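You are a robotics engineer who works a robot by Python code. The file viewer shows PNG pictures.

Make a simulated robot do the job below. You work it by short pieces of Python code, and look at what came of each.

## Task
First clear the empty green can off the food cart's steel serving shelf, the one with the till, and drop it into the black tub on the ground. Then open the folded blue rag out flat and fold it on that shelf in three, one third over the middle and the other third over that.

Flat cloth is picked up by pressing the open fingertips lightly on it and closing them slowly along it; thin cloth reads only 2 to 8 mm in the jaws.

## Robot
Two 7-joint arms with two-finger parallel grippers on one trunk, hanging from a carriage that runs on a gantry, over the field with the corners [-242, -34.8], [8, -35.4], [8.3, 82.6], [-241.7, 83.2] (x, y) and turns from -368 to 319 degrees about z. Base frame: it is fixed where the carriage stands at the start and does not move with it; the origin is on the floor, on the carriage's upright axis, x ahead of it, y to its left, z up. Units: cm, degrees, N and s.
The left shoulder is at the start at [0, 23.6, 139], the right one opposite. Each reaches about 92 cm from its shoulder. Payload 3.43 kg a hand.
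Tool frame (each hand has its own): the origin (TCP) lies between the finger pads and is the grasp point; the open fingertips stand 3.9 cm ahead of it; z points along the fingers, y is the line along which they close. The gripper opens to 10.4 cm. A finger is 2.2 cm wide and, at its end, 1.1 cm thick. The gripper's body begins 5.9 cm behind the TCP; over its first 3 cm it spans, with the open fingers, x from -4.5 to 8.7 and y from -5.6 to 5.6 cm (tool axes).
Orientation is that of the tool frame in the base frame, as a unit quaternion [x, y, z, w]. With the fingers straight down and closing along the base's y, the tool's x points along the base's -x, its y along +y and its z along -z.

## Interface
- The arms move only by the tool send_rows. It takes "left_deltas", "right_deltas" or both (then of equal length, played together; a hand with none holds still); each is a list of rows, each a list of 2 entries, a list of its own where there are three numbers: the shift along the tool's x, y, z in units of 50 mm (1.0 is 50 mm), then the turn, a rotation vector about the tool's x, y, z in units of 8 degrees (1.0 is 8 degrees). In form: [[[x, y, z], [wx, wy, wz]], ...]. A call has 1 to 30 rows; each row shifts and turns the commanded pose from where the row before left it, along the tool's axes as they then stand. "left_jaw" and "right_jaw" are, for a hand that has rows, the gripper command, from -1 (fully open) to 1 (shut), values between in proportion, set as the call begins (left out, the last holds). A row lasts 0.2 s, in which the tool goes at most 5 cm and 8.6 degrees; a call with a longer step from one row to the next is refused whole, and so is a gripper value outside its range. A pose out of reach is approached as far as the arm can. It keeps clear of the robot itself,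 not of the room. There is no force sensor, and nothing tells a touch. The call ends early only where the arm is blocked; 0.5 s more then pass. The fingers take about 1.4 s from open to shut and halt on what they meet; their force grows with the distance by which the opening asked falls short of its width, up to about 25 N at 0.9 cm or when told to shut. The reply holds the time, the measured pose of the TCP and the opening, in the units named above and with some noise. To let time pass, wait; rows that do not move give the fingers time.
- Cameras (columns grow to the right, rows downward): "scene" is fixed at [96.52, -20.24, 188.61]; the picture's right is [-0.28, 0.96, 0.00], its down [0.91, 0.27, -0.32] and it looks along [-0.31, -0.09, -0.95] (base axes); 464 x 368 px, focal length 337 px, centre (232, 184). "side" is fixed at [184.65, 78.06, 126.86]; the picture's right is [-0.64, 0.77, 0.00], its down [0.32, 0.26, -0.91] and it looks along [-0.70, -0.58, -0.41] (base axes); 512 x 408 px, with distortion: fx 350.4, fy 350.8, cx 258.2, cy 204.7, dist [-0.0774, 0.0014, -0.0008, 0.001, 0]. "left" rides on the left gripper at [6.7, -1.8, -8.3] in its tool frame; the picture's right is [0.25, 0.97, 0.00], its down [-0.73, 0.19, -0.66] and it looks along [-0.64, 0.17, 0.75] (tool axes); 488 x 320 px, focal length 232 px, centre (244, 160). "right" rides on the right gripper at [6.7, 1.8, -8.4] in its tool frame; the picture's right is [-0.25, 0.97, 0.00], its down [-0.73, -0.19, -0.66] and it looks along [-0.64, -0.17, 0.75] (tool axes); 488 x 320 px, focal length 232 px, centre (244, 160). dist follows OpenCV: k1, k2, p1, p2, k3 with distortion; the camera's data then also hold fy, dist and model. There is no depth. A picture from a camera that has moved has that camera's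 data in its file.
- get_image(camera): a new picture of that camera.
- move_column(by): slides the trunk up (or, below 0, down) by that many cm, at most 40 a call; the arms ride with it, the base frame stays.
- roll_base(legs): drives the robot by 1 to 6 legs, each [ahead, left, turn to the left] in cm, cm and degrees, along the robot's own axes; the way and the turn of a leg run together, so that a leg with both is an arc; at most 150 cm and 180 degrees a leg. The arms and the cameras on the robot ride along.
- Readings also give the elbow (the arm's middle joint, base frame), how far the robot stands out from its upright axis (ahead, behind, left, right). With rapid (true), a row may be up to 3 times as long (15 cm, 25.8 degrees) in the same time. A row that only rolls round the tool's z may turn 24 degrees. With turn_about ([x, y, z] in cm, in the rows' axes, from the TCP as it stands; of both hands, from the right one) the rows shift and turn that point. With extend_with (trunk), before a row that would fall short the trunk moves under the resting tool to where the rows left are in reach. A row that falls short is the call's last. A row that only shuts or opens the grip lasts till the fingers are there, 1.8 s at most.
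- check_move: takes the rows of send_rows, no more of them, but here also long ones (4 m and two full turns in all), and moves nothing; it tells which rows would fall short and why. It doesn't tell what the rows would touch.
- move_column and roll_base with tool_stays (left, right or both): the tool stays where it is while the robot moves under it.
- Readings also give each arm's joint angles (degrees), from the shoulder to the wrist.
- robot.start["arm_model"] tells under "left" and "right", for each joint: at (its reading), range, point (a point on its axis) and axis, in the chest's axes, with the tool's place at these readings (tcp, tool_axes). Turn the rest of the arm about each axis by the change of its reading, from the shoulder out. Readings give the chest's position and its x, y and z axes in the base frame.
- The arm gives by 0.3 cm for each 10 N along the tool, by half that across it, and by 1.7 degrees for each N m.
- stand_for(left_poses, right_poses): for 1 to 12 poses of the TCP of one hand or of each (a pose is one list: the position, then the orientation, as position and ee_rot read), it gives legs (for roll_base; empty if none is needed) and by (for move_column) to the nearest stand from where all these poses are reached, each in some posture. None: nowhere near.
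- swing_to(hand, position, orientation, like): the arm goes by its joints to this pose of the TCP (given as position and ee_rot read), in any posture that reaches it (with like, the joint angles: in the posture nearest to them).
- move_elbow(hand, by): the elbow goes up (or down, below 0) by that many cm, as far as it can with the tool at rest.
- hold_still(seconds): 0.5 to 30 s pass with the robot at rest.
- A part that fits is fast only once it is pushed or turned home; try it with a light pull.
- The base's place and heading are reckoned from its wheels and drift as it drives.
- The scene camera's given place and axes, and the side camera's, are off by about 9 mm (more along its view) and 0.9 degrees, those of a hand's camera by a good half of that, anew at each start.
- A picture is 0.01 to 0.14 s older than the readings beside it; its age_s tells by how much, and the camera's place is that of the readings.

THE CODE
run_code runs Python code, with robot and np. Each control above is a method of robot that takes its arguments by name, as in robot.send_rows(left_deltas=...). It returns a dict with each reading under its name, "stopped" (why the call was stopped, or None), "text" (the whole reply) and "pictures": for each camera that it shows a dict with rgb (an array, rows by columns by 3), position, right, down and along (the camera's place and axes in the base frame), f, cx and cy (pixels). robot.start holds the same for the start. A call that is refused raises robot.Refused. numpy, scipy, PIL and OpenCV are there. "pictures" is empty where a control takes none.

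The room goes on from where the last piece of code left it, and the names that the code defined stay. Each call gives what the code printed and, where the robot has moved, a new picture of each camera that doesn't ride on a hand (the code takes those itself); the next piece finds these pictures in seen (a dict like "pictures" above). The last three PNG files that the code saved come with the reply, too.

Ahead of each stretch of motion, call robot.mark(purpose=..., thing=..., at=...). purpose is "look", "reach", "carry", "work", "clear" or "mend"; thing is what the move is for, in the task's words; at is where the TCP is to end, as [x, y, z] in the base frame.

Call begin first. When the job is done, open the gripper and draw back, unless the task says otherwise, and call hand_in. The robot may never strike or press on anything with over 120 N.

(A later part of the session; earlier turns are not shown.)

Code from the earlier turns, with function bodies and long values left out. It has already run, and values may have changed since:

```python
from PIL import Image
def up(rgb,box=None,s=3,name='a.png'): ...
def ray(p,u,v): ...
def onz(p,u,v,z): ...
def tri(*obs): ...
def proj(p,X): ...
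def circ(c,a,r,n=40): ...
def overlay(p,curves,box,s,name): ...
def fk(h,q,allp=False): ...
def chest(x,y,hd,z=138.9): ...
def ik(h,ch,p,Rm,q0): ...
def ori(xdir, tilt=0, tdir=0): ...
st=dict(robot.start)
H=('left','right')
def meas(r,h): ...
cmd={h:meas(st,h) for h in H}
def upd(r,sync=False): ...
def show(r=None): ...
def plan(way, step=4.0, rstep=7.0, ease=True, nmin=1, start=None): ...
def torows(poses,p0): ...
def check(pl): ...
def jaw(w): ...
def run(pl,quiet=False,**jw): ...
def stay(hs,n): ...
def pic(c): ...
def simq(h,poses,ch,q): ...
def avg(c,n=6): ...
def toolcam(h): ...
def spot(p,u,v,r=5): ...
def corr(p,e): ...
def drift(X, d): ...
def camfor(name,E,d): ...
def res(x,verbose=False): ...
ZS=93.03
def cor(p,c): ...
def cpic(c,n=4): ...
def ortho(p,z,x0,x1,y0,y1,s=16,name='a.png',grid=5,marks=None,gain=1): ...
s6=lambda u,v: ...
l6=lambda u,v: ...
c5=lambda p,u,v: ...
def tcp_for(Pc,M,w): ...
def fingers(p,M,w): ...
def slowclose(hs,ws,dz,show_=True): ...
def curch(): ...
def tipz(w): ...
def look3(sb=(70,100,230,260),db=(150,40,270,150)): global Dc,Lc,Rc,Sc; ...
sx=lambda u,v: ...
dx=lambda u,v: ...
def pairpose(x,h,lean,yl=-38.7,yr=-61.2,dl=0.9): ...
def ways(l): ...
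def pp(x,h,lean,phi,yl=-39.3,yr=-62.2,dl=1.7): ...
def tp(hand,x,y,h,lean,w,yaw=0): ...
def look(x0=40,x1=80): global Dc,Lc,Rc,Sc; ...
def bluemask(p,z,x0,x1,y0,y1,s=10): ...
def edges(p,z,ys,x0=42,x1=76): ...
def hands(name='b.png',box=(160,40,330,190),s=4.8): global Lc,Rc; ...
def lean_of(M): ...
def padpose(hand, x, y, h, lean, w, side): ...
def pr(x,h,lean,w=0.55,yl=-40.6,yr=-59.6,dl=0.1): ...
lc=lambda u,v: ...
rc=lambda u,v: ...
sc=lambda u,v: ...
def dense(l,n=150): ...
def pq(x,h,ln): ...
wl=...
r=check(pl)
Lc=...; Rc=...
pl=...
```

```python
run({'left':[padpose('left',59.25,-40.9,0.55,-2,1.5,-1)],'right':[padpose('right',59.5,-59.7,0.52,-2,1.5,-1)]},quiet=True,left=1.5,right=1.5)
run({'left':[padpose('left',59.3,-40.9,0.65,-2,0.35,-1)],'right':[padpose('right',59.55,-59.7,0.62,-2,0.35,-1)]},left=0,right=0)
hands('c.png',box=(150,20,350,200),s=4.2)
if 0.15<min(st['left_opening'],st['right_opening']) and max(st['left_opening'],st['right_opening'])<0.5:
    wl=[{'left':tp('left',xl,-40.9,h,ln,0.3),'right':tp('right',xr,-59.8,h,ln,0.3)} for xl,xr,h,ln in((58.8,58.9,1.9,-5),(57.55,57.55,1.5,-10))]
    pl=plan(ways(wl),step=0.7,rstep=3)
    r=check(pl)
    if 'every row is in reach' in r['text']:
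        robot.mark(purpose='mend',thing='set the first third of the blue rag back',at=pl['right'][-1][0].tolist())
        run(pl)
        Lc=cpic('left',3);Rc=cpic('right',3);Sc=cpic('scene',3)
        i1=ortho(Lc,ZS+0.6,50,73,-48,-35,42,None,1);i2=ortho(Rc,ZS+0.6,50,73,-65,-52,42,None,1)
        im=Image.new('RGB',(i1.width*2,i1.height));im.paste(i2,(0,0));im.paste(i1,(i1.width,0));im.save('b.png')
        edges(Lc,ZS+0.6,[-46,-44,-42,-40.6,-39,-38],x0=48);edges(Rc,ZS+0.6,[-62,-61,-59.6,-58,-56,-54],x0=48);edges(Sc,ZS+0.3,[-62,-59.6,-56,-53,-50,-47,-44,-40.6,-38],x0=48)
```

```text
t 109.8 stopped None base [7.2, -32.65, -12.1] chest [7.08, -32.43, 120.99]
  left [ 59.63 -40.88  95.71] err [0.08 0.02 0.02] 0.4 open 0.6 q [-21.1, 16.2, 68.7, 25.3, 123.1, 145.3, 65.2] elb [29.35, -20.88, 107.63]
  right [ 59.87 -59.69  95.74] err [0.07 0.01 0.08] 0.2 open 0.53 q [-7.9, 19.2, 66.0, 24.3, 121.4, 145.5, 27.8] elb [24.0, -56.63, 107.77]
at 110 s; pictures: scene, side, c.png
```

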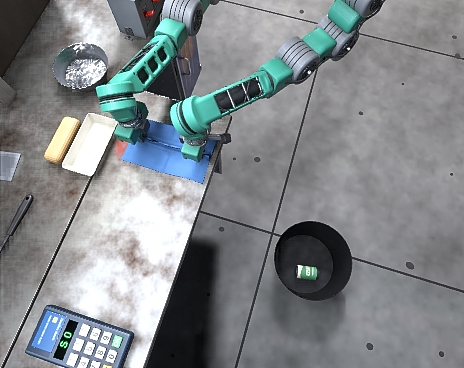

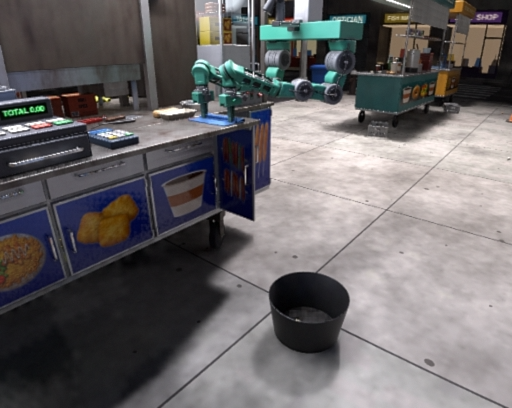

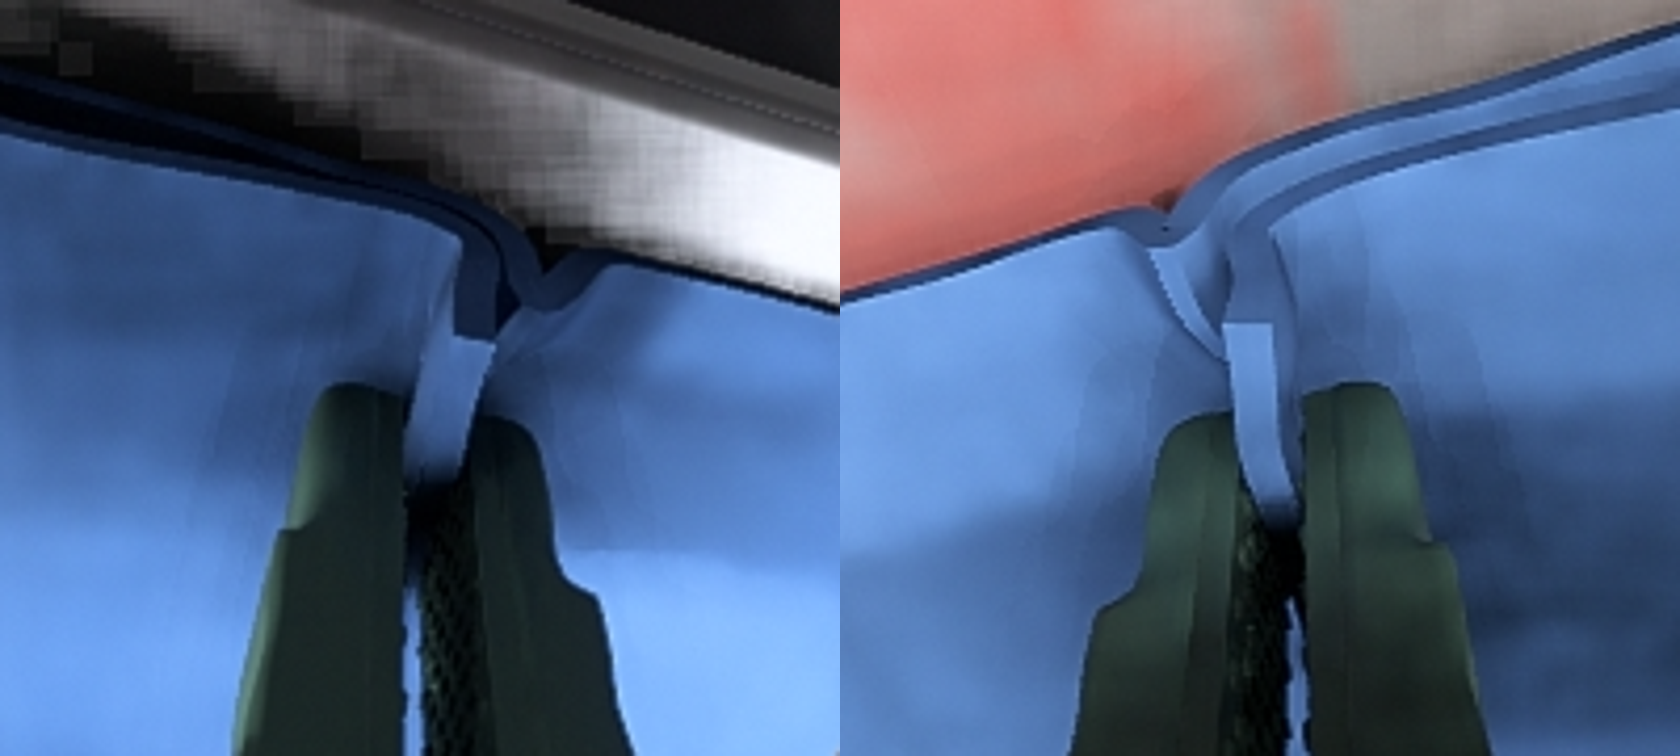

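```python
robot.mark(purpose='mend',thing='free the bottom layer of the blue rag from the pinch',at=[60.4,-59.7,96])
run({'left':[padpose('left',59.25,-40.9,0.58,-2,2.0,-1)],'right':[padpose('right',59.5,-59.7,0.55,-2,2.0,-1)]},left=2.0,right=2.0)
hands('c.png',box=(150,20,350,200),s=4.2)
Sc=cpic('scene',3);edges(Sc,ZS+0.3,[-62,-59.6,-56,-53,-50,-47,-44,-40.6,-38],x0=48)
```

```text
t 110.7 stopped None base [7.2, -32.65, -12.1] chest [7.2, -32.47, 120.9]
  left [ 60.46 -40.72  96.01] err [0.13 0.18 0.11] 0.3 open 2.02 q [-20.8, 19.0, 66.8, 23.9, 123.0, 145.1, 65.1] elb [30.04, -20.86, 108.1]
  right [ 60.55 -59.63  96.03] err [-0.03  0.07  0.16] 0.3 open 1.91 q [-7.9, 21.7, 64.1, 23.7, 121.9, 144.9, 28.2] elb [24.75, -56.81, 108.4]
-62 62.4 69.6 | -59.6 53.0 69.5 | -56 53.1 69.5 | -53 48.0 69.6 | -50 48.0 69.7 | -47 48.0 69.6 | -44 48.0 69.5 | -40.6 62.5 69.5 | -38 54.6 69.6 |
at 111 s; pictures: scene, side, c.png
```

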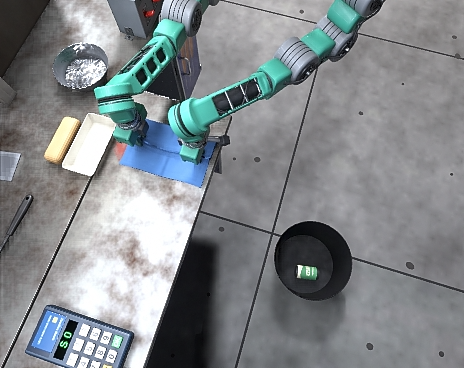

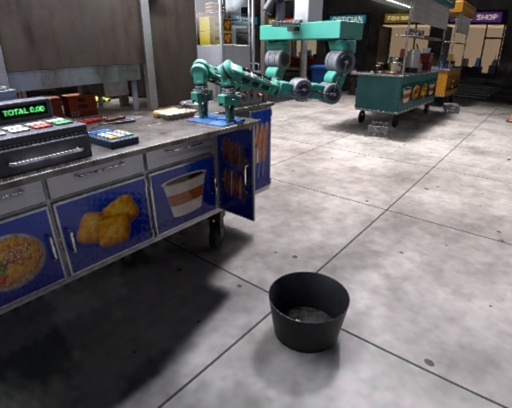

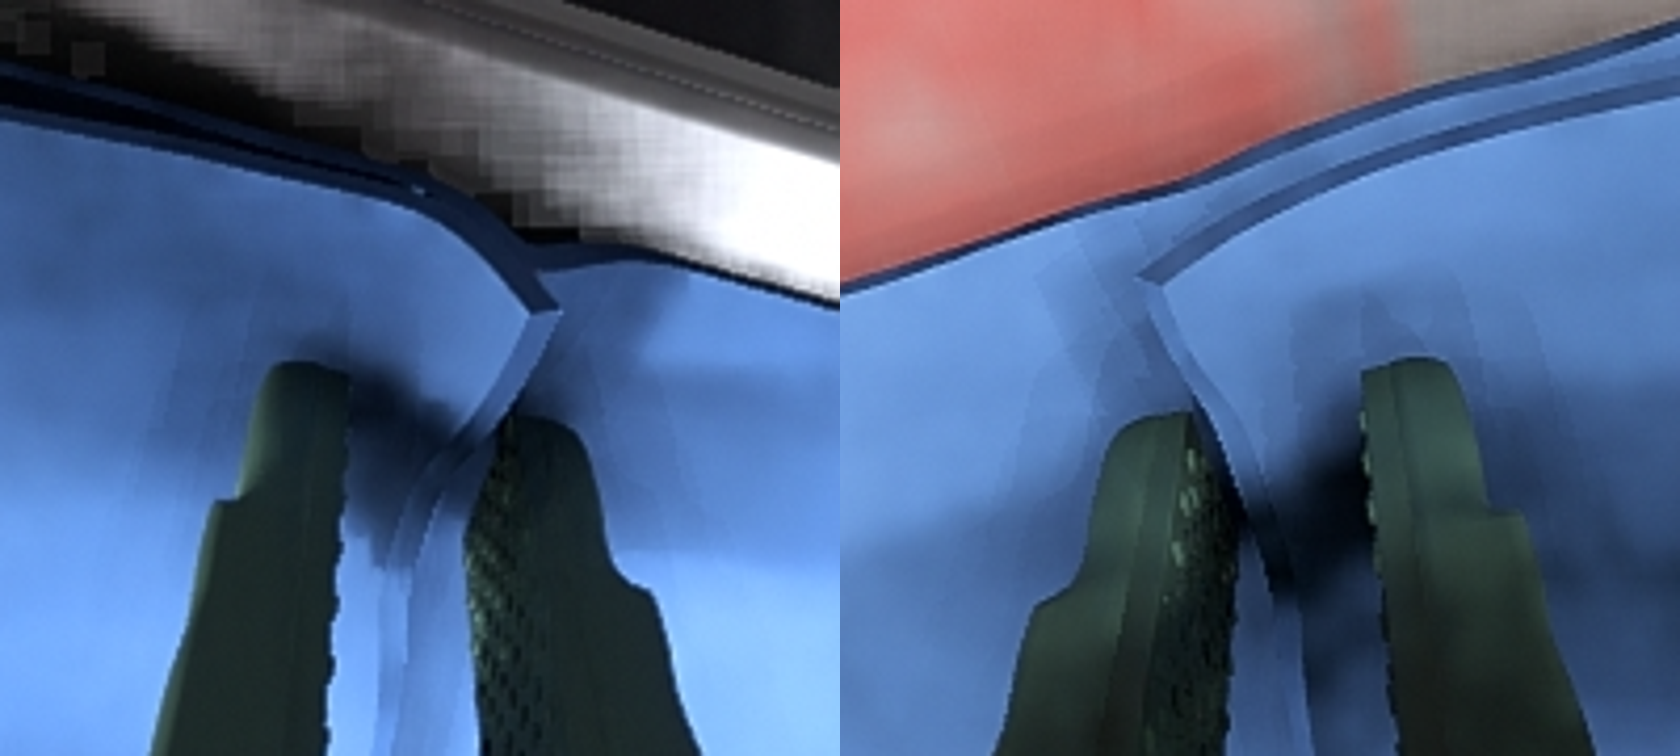

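```python
robot.mark(purpose='mend',thing='pinch only the first third of the blue rag',at=[59.2,-59.7,96])
pl=plan({'left':[padpose('left',59.25,-40.9,0.82,13,1.6,-1)],'right':[padpose('right',59.5,-59.7,0.8,13,1.6,-1)]},rstep=8,ease=False)
run(pl,left=1.6,right=1.6)
hands('c.png',box=(150,20,350,200),s=4.2)
Sc=cpic('scene',3);edges(Sc,ZS+0.3,[-62,-59.6,-56,-53,-50,-47,-44,-40.6,-38],x0=48)
```

```text
t 111.8 stopped None base [7.2, -32.65, -12.1] chest [7.17, -32.49, 120.89]
  left [ 59.77 -40.87  96.16] err [ 0.25  0.03 -0.06] 0.1 open 1.55 q [-24.5, 4.1, 70.4, 41.4, 122.6, 133.4, 74.3] elb [26.35, -20.14, 103.95]
  right [ 59.74 -59.81  96.32] err [-0.03 -0.11  0.12] 0.2 open 1.57 q [-7.3, 4.5, 66.7, 46.2, 132.7, 131.9, 37.6] elb [19.69, -57.07, 103.33]
-62 60.4 70.0 | -59.6 61.4 69.9 | -56 53.1 69.9 | -53 52.9 70.0 | -50 52.8 70.0 | -47 48.5 70.0 | -44 48.0 69.9 | -40.6 61.2 70.0 | -38 57.3 70.2 |
at 112 s; pictures: scene, side, c.png
```

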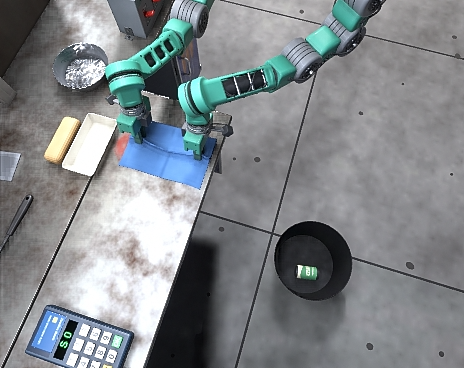

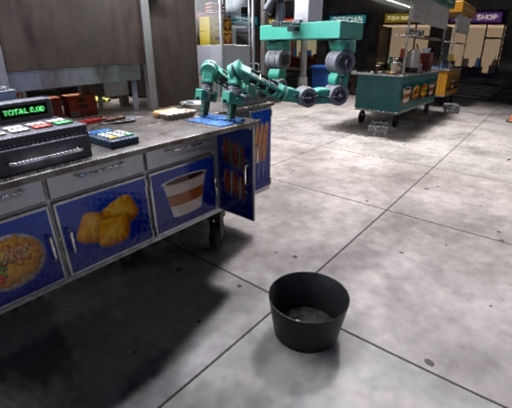

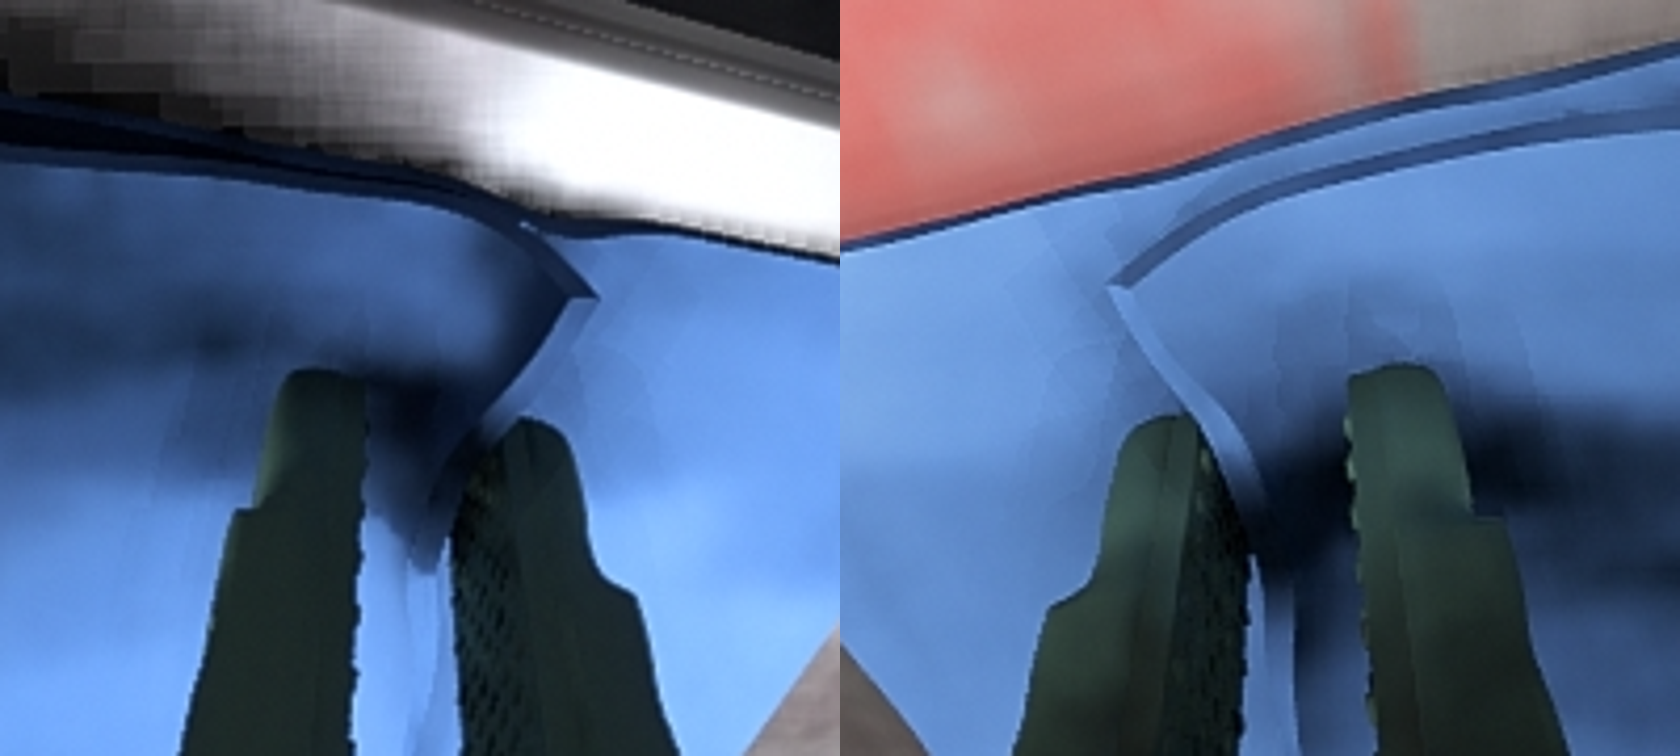

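```python
run({'left':[padpose('left',59.45,-40.9,1.2,10,0.35,-1)],'right':[padpose('right',59.7,-59.7,1.1,10,0.35,-1)]},left=0,right=0)
hands('c.png',box=(150,20,350,200),s=4.2)
Sc=cpic('scene',3);edges(Sc,ZS+0.3,[-62,-59.6,-56,-53,-50,-47,-44,-40.6,-38],x0=48)
if 0.15<min(st['left_opening'],st['right_opening']) and max(st['left_opening'],st['right_opening'])<0.48:
    wl=[{'left':tp('left',xl,-40.9,h,ln,0.3),'right':tp('right',xr,-59.75,h,ln,0.3)} for xl,xr,h,ln in((58.9,59.0,1.9,2),(57.75,57.75,1.6,-8))]
    pl=plan(ways(wl),step=0.7,rstep=4.5)
    r=check(pl)
    if 'every row is in reach' in r['text']:
        robot.mark(purpose='mend',thing='set the first third of the blue rag back',at=pl['right'][-1][0].tolist())
        run(pl)
        Lc=cpic('left',3);Rc=cpic('right',3);Sc=cpic('scene',3)
        i1=ortho(Lc,ZS+0.6,50,73,-48,-35,42,None,1);i2=ortho(Rc,ZS+0.6,50,73,-65,-52,42,None,1)
        im=Image.new('RGB',(i1.width*2,i1.height));im.paste(i2,(0,0));im.paste(i1,(i1.width,0));im.save('b.png')
        edges(Lc,ZS+0.6,[-46,-44,-42,-40.6,-39,-38],x0=48);edges(Rc,ZS+0.6,[-62,-61,-59.6,-58,-56,-54],x0=48);edges(Sc,ZS+0.3,[-62,-59.6,-56,-53,-50,-47,-44,-40.6,-38],x0=48)
```

```text
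t 112.8 stopped None base [7.19, -32.65, -12.1] chest [7.16, -32.47, 120.89]
  left [ 59.25 -40.88  96.25] err [-0.02  0.02 -0.  ] 0.3 open 0.3 q [-24.0, 5.1, 70.9, 39.4, 122.5, 136.2, 72.5] elb [26.64, -19.95, 104.58]
  right [ 59.46 -59.72  96.05] err [-0.06 -0.02 -0.1 ] 0.2 open 0.4 q [-7.5, 6.0, 67.3, 43.0, 130.1, 135.2, 35.4] elb [20.33, -56.96, 103.89]
-62 57.8 70.0 | -59.6 60.4 69.9 | -56 53.1 69.9 | -53 52.9 70.0 | -50 52.8 70.0 | -47 49.3 70.0 | -44 48.0 70.0 | -40.6 60.1 70.2 | -38 56.3 70.3 | 
6 rows: every row is in reach
t 114.4 stopped None base [7.2, -32.65, -12.1] chest [6.96, -32.42, 120.82]
  left [ 57.93 -40.72  96.4 ] err [-0.1   0.18 -0.22] 0.1 open 0.3 q [-20.8, 18.7, 71.3, 18.5, 119.2, 154.3, 58.9] elb [29.76, -20.85, 109.3]
  right [ 57.86 -59.84  96.66] err [-0.17 -0.09  0.04] 0.3 open 0.4 q [-7.9, 20.3, 71.5, 15.8, 113.2, 154.7, 19.9] elb [23.74, -56.92, 110.06]
-46 52.6 69.7 | -44 52.7 69.7 | -42 52.7 69.7 | -40.6 52.7 69.8 | -39 52.6 70.0 | -38 52.9 70.2 | 
-62 52.7 69.6 | -61 52.7 69.5 | -59.6 52.7 69.4 | -58 52.8 69.5 | -56 54.5 69.5 | -54 53.0 69.5 | 
-62 60.0 69.7 | -59.6 58.3 69.6 | -56 52.7 69.6 | -53 48.0 69.7 | -50 48.0 69.7 | -47 48.0 69.7 | -44 48.0 69.7 | -40.6 60.5 69.9 | -38 53.0 70.0 |
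at 115 s; pictures: scene, side, c.png, b.png
```

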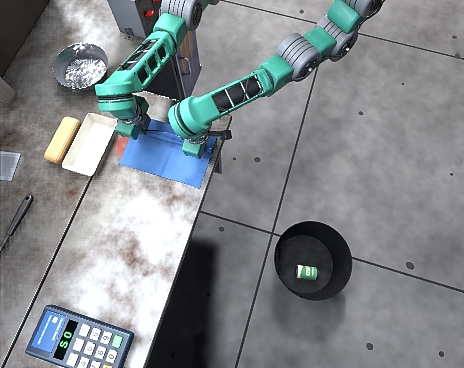

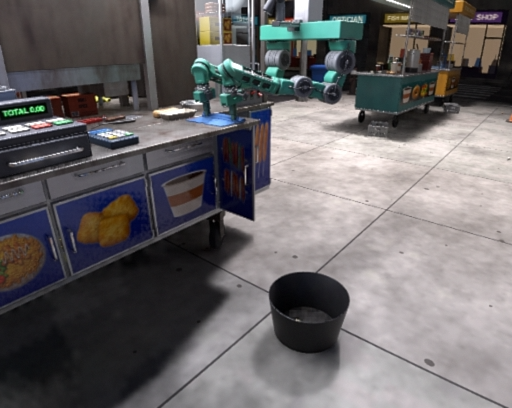

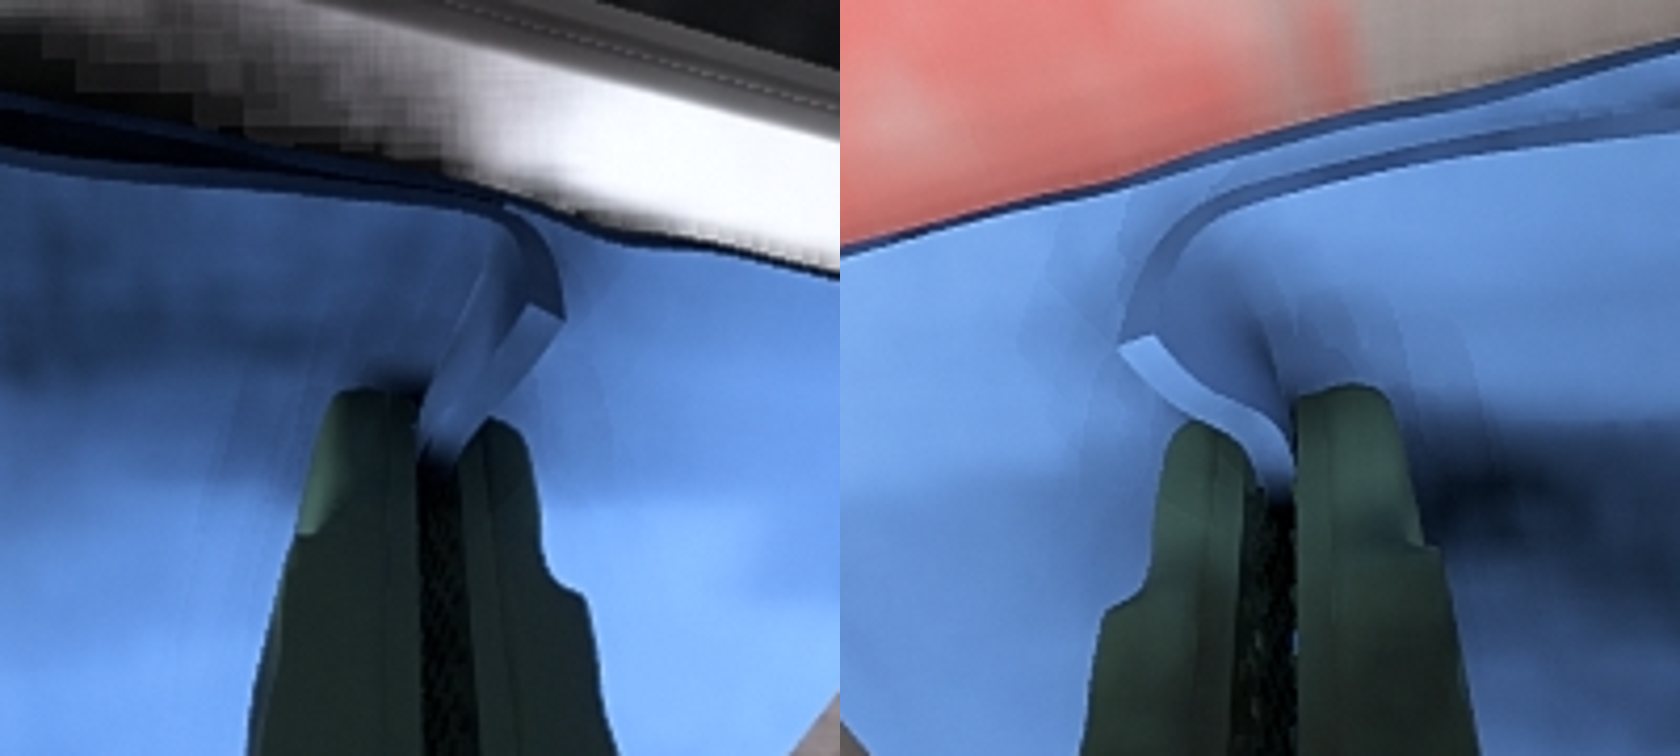

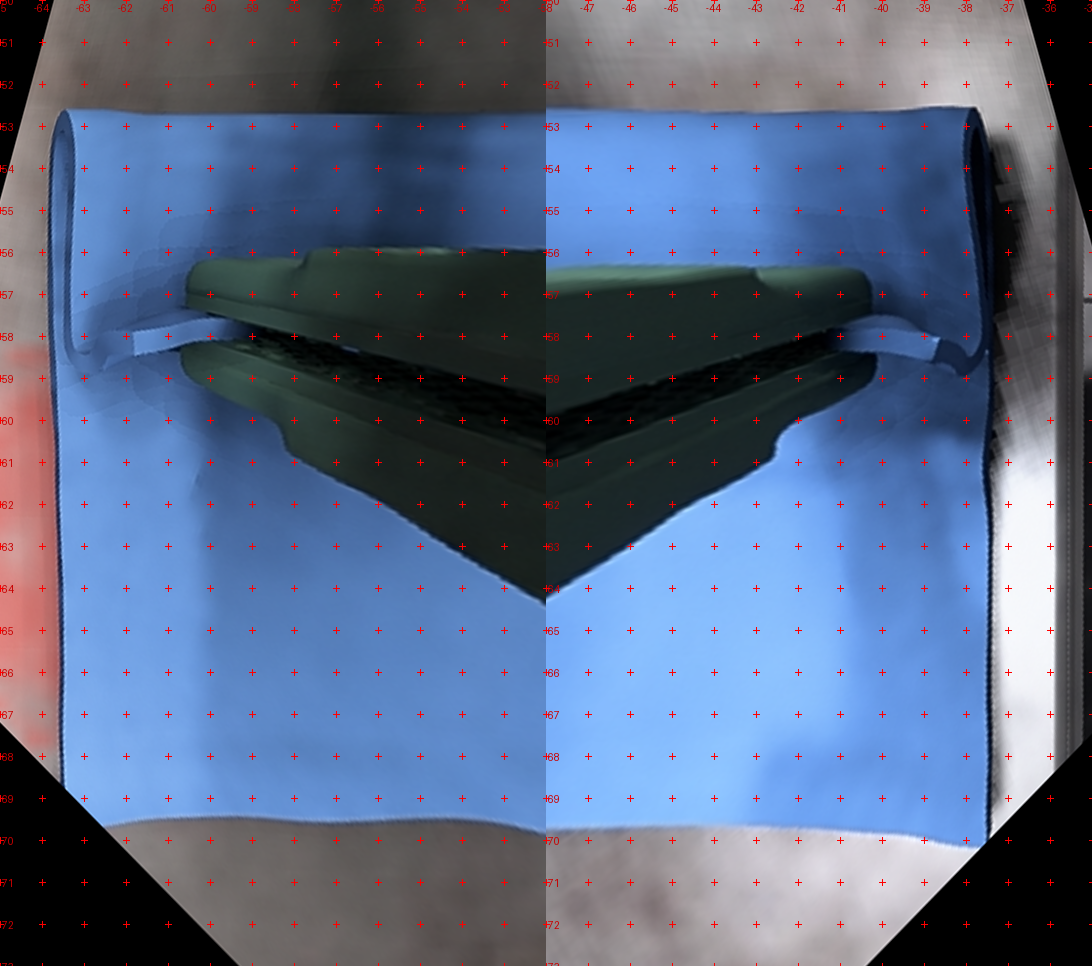

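```python
wl=[{'left':tp('left',xl,-40.9,h,ln,0.3),'right':tp('right',xr,-59.7,h,ln,0.3)} for xl,xr,h,ln in((56.6,56.5,2.5,-5),(56.3,56.1,1.55,-10))]
pl=plan(ways(wl),step=0.6,rstep=4.5)
r=check(pl)
if 'every row is in reach' in r['text']:
    robot.mark(purpose='mend',thing='set the first third of the blue rag back',at=pl['right'][-1][0].tolist())
    run(pl)
    Lc=cpic('left',3);Rc=cpic('right',3);Sc=cpic('scene',3)
    i1=ortho(Lc,ZS+0.6,49,72,-48,-35,42,None,1);i2=ortho(Rc,ZS+0.6,49,72,-65,-52,42,None,1)
    im=Image.new('RGB',(i1.width*2,i1.height));im.paste(i2,(0,0));im.paste(i1,(i1.width,0));im.save('a.png')
    edges(Lc,ZS+0.6,[-46,-44,-42,-40.6,-39,-38],x0=48);edges(Rc,ZS+0.6,[-62,-61,-59.6,-58,-56,-54],x0=48);edges(Sc,ZS+0.3,[-62,-59.6,-56,-53,-50,-47,-44,-40.6,-38],x0=48)
    hands(box=(90,20,330,200),s=3.5)
```

```text
7 rows: every row is in reach
t 116.8 stopped None base [7.19, -32.65, -12.1] chest [6.97, -32.44, 120.82]
  left [ 56.66 -40.89  96.46] err [ 0.01  0.01 -0.1 ] 0.5 open 0.3 q [-21.3, 16.5, 74.3, 17.5, 118.1, 156.8, 57.6] elb [29.49, -20.52, 109.4]
  right [ 56.17 -59.69  96.53] err [-0.28  0.01 -0.03] 0.3 open 0.27 q [-7.8, 17.6, 76.9, 12.2, 110.2, 158.0, 16.8] elb [22.86, -56.83, 110.4]
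-46 52.6 69.6 | -44 52.6 69.5 | -42 52.6 69.6 | -40.6 52.6 69.7 | -39 52.5 69.7 | -38 52.5 68.8 | 
-62 52.6 68.0 | -61 52.7 69.0 | -59.6 52.7 69.3 | -58 52.7 69.4 | -56 53.1 69.4 | -54 61.3 69.4 | 
-62 56.9 69.6 | -59.6 56.8 69.6 | -56 53.0 69.5 | -53 48.0 69.7 | -50 48.0 69.7 | -47 48.0 69.7 | -44 48.0 69.7 | -40.6 59.1 69.9 | -38 57.3 70.0 |
at 117 s; pictures: scene, side, a.png, b.png
```

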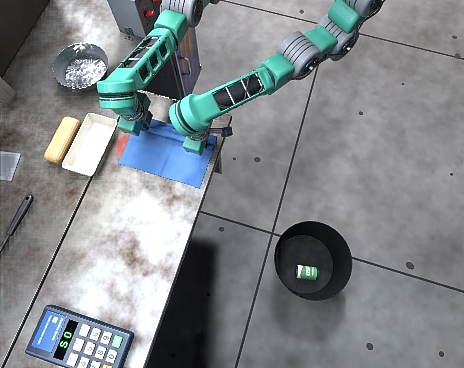

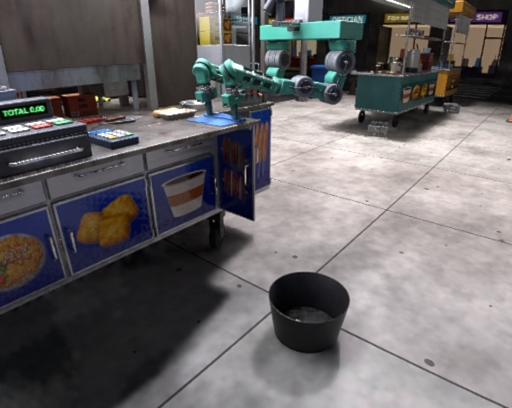

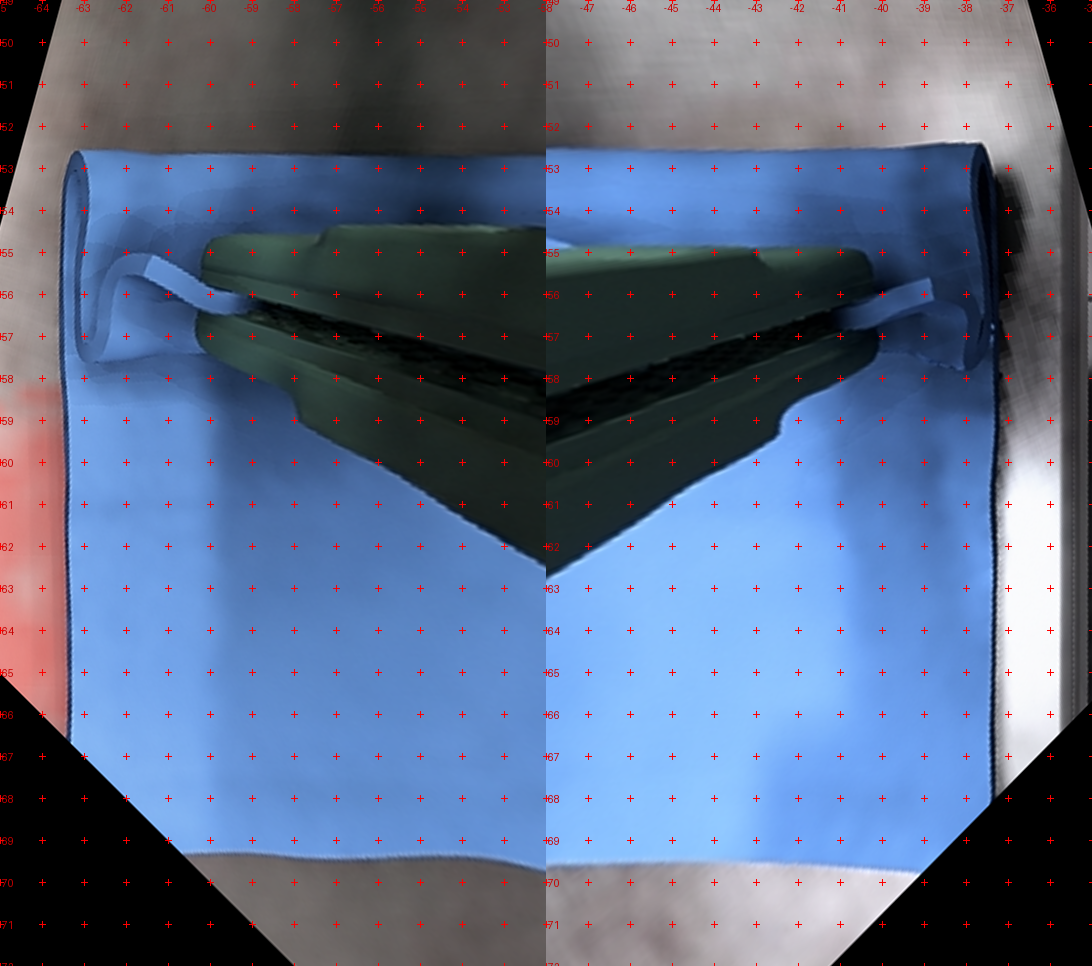

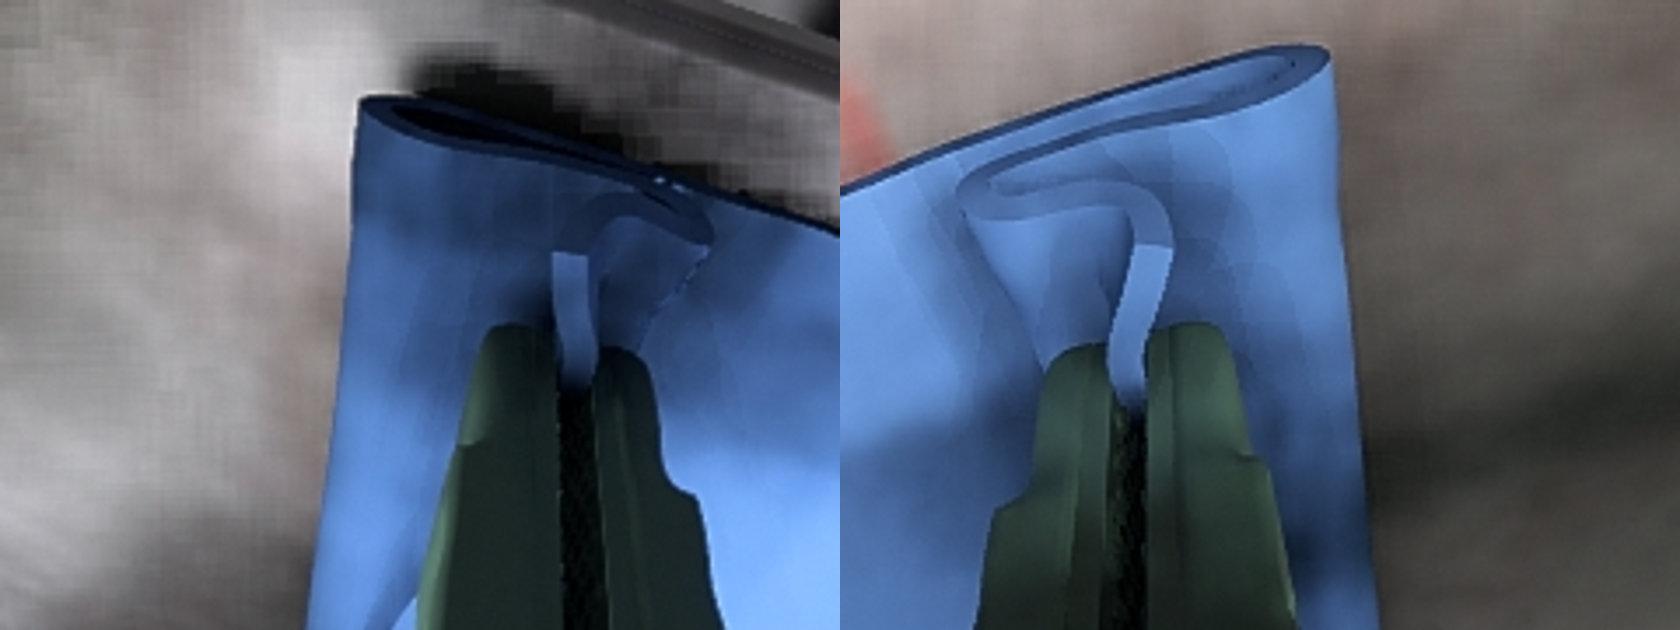

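```python
def pz(x,h,ln): return {'left':tp('left',x+0.05,-40.85,h,ln,0.3),'right':tp('right',x,-59.7,h,ln,0.3)}
pl1=plan(ways([pz(55.3,4.4,-6),pz(53.3,6.0,0),pz(51.2,5.6,5)]),step=1.3,rstep=4)
pl2=plan(ways([pz(53.2,5.7,-3),pz(55.6,4.2,-10),pz(56.75,1.6,-14)]),step=1.1,rstep=4,start={h:pl1[h][-1] for h in H})
pl={h:pl1[h]+pl2[h] for h in H}
r=check(pl)
if 'every row is in reach' in r['text']:
    robot.mark(purpose='mend',thing='lay the first third of the blue rag anew',at=pl['right'][-1][0].tolist())
    run(pl)
    Lc=cpic('left',3);Rc=cpic('right',3);Sc=cpic('scene',3)
    i1=ortho(Lc,ZS+0.6,49,72,-48,-35,42,None,1);i2=ortho(Rc,ZS+0.6,49,72,-65,-52,42,None,1)
    im=Image.new('RGB',(i1.width*2,i1.height));im.paste(i2,(0,0));im.paste(i1,(i1.width,0));im.save('a.png')
    edges(Lc,ZS+0.6,[-46,-44,-42,-40.6,-39,-38],x0=48);edges(Rc,ZS+0.6,[-62,-61,-59.6,-58,-56,-54],x0=48);edges(Sc,ZS+0.3,[-62,-59.6,-56,-53,-50,-47,-44,-40.6,-38],x0=48)
    hands(box=(90,20,330,200),s=3.5)
```

```text
18 rows: every row is in reach
t 120.8 stopped None base [7.2, -32.65, -12.1] chest [7.1, -32.35, 121.57]
  left [ 57.21 -40.85  96.57] err [-0.08  0.   -0.01] 0.5 open 0.3 q [-20.1, 22.0, 70.3, 13.1, 118.3, 159.2, 54.8] elb [30.69, -20.83, 110.68]
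  right [ 57.18 -59.76  96.64] err [-0.06 -0.06  0.06] 0.0 open 0.25 q [-7.9, 25.6, 68.4, 10.2, 104.4, 164.2, 11.1] elb [24.68, -56.9, 111.91]
-46 51.2 69.5 | -44 51.3 69.5 | -42 51.3 69.6 | -40.6 51.4 69.7 | -39 51.3 69.4 | -38 51.3 68.4 | 
-62 51.2 68.3 | -61 51.4 69.3 | -59.6 51.4 69.5 | -58 51.4 69.6 | -56 51.4 69.6 | -54 52.5 69.6 | 
-62 60.2 69.6 | -59.6 51.1 69.6 | -56 51.3 69.5 | -53 49.7 69.7 | -50 48.0 69.7 | -47 48.0 69.7 | -44 48.0 69.7 | -40.6 48.0 69.9 | -38 53.1 70.0 |
at 121 s; pictures: scene, side, a.png, b.png
```

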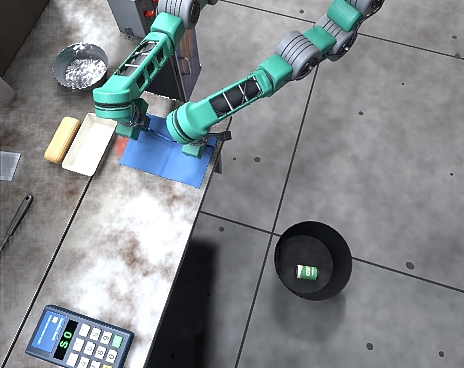

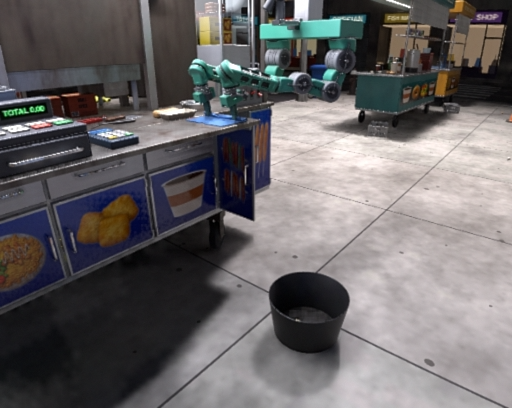

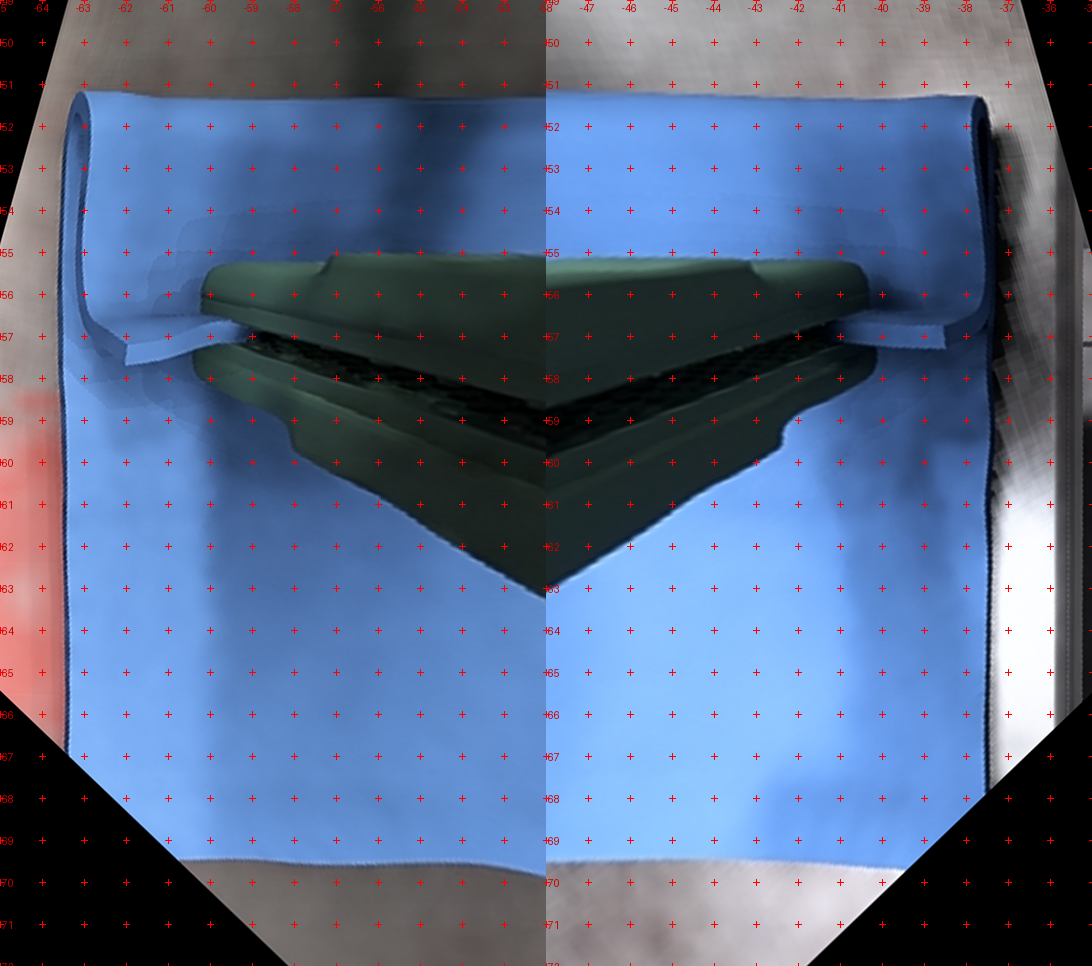

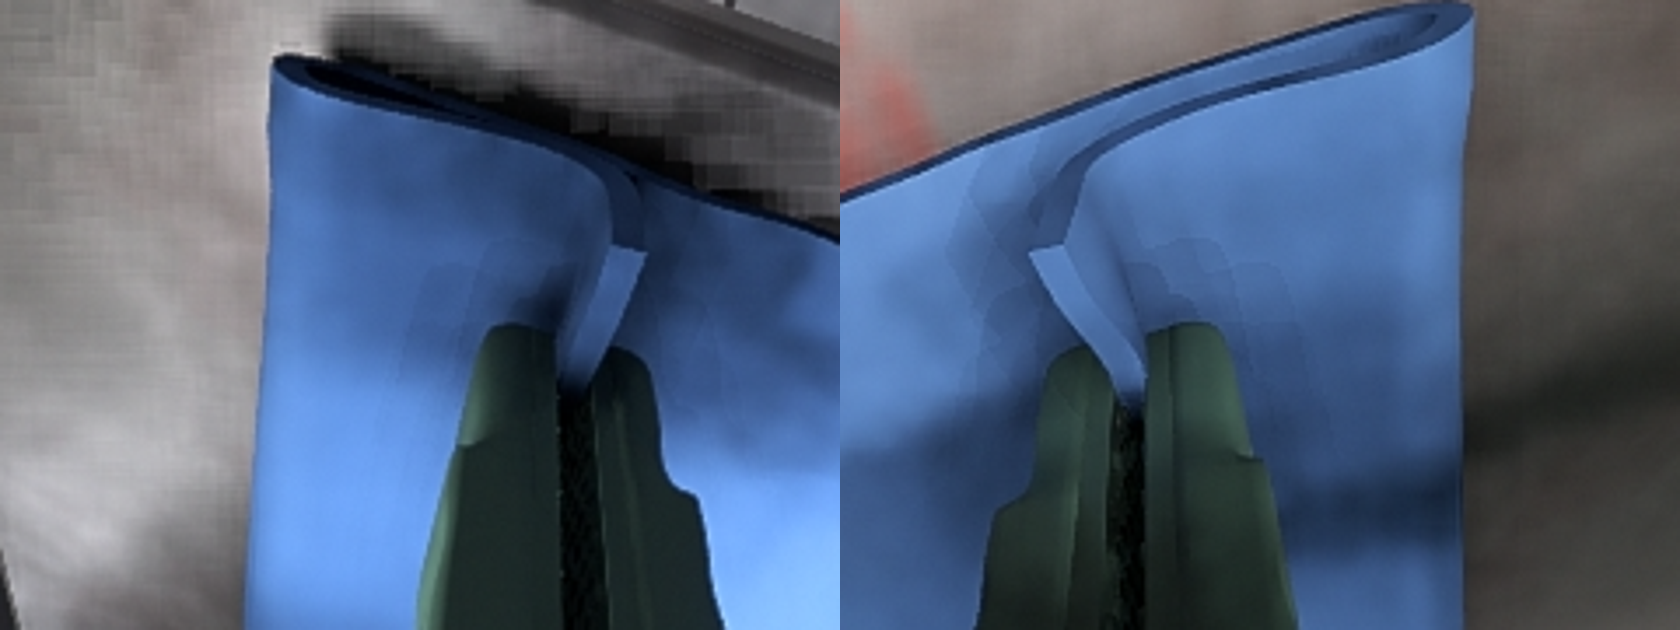

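```python
wl=[{'left':tp('left',x+0.05,yl,h,ln,3.8),'right':tp('right',x,yr,h,ln,3.8)} for x,h,ln,yl,yr in((59.0,2.2,-9,-40.85,-59.7),(63,3.2,-6,-40.85,-59.8),(68.2,2.0,-3,-40.85,-59.9))]
pl=plan(ways(wl),step=1.5,rstep=3)
r=check(pl)
if 'every row is in reach' in r['text']:
    robot.mark(purpose='reach',thing='far edge of the blue rag',at=tp('right',68.2,-59.9,0,-3,3.8)[0].tolist())
    run(pl,left=3.8,right=3.8)
    Lc=cpic('left',3);Rc=cpic('right',3);Sc=cpic('scene',3)
    i1=ortho(Lc,ZS+0.4,51,74,-48,-35,42,None,1);i2=ortho(Rc,ZS+0.4,51,74,-65,-52,42,None,1)
    im=Image.new('RGB',(i1.width*2,i1.height));im.paste(i2,(0,0));im.paste(i1,(i1.width,0));im.save('b.png')
    ortho(Sc,ZS+0.7,44,76,-68,-33,28,'a.png')
    edges(Lc,ZS+0.3,[-42,-40.8,-39,-38],x0=48);edges(Rc,ZS+0.3,[-62,-61,-59.9,-58],x0=48);edges(Sc,ZS+0.8,[-62,-59.6,-56,-53,-50],x0=48)
```

```text
10 rows: every row is in reach
t 123.4 stopped None base [7.2, -32.65, -12.1] chest [7.06, -32.35, 121.53]
  left [ 68.45 -40.98  97.62] err [ 0.06 -0.13 -0.06] 0.6 open 3.86 q [-17.0, 47.6, 36.6, 21.2, 128.4, 138.4, 66.1] elb [36.76, -23.04, 112.76]
  right [ 68.14 -60.    97.56] err [-0.2  -0.1  -0.12] 0.2 open 3.76 q [-8.1, 55.2, 24.4, 25.4, 127.0, 138.1, 33.5] elb [32.24, -57.2, 113.09]
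-42 53.6 69.9 | -40.8 54.0 69.9 | -39 54.7 70.2 | -38 56.2 70.3 | 
-62 55.9 69.7 | -61 55.5 69.7 | -59.9 55.1 69.6 | -58 54.4 69.5 | 
-62 51.6 68.6 | -59.6 51.6 69.4 | -56 51.9 69.6 | -53 51.8 69.8 | -50 51.8 69.9 |
at 123 s; pictures: scene, side, b.png, a.png
```

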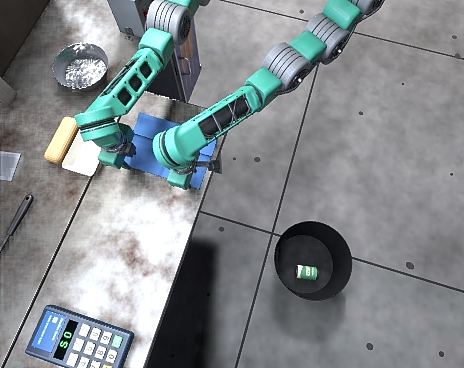

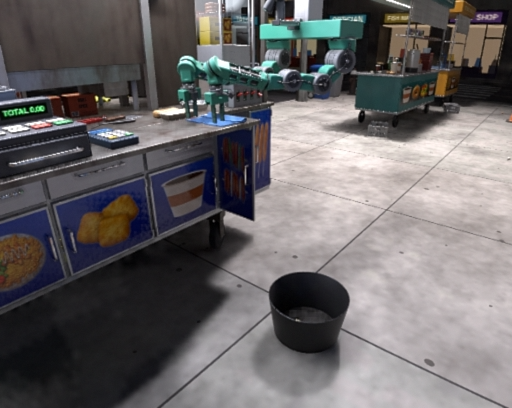

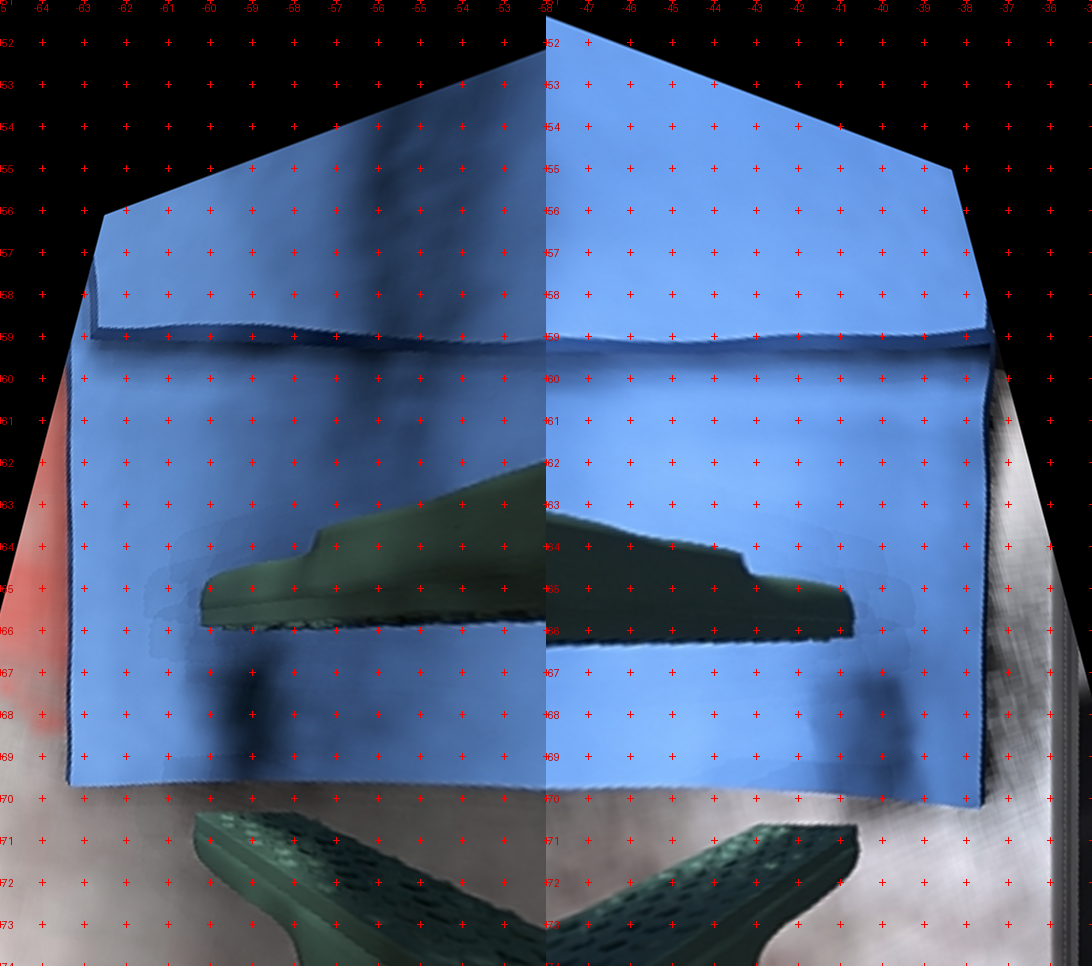

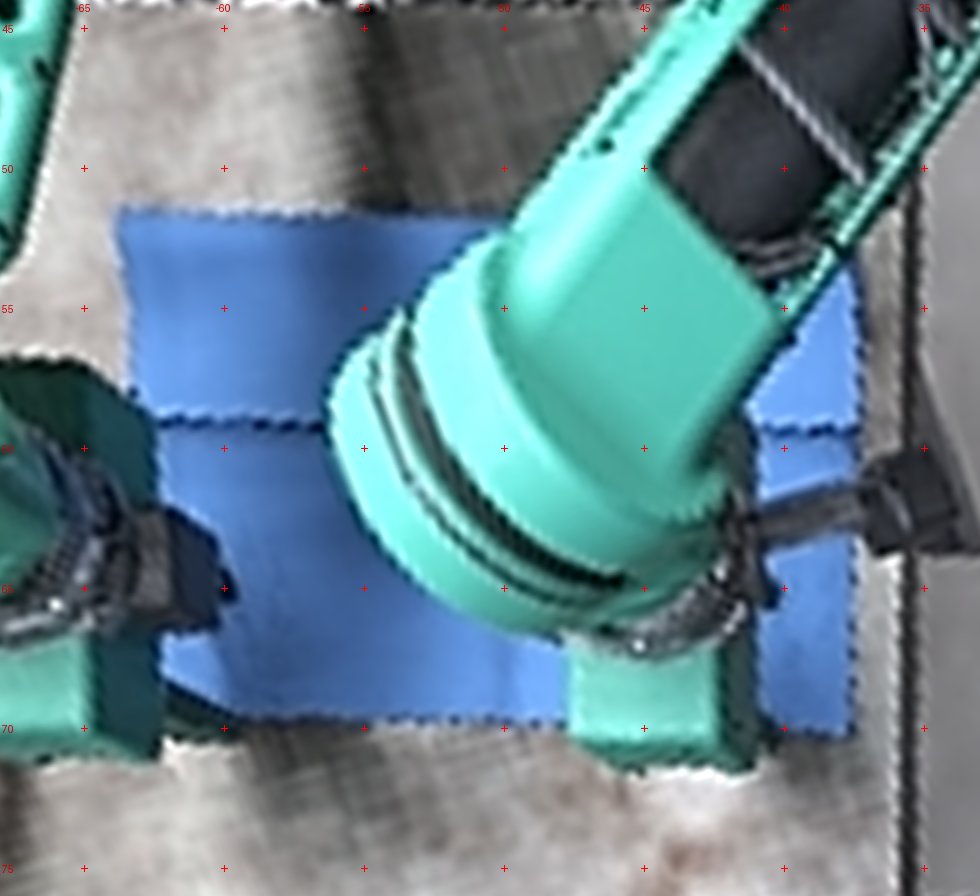

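```python
upd(st,True)
run(plan({'left':[padpose('left',66.65,-40.9,0.15,-3,3.8,-1)],'right':[padpose('right',66.4,-59.9,0.17,-3,3.8,-1)]},step=1.0))
for h in H:
    p,M=meas(st,h);print(h,lean_of(M),[f[:4,2]-ZS for f in fingers(p,M,3.78)])
ok=all(meas(st,h)[0][2]-cmd[h][0][2]>0.05 for h in H);print(ok)
if ok:
    robot.mark(purpose='work',thing='pinch the far edge of the blue rag',at=[66.9,-59.9,95.3])
    for w,ln in((2.8,-4),(1.8,-6)):
        pl={'left':[padpose('left',66.65,-40.9,0.17,ln,w,-1)],'right':[padpose('right',66.4,-59.9,0.17,ln,w,-1)]}
        r=run(pl,quiet=True,left=w,right=w)
        print(w,[(r[h+'_opening'],meas(r,h)[0]-cmd[h][0]) for h in H],r['time_s'])
hands()
```

```text
t 124.4 stopped None base [7.2, -32.65, -12.1] chest [7.09, -32.36, 121.54]
  left [ 68.67 -40.92  96.02] err [-0.02 -0.02  0.29] 0.4 open 3.78 q [-16.6, 46.8, 34.5, 23.2, 130.7, 135.9, 68.1] elb [36.69, -23.01, 111.79]
  right [ 68.52 -59.89  96.04] err [0.08 0.01 0.29] 0.3 open 3.76 q [-8.3, 56.0, 21.0, 26.2, 129.4, 134.8, 36.0] elb [32.02, -57.18, 112.57]
left (np.float64(-2.7544119801566276), np.float64(-0.3282482818347712)) [array([0.25, 0.26, 0.21, 0.19]), array([0.43, 0.44, 0.49, 0.48])]
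right (np.float64(-2.835858415095829), np.float64(-0.24327080204236415)) [array([0.46, 0.45, 0.51, 0.52]), array([0.28, 0.27, 0.21, 0.22])]
True
2.8 [(2.81, array([0.16, 0.12, 0.31])), (2.78, array([-0.04, -0.03,  0.11]))] 125.2
1.8 [(1.75, array([0.13, 0.06, 0.14])), (1.76, array([0.14, 0.03, 0.24]))] 126.1
at 126 s; pictures: scene, side, b.png
```

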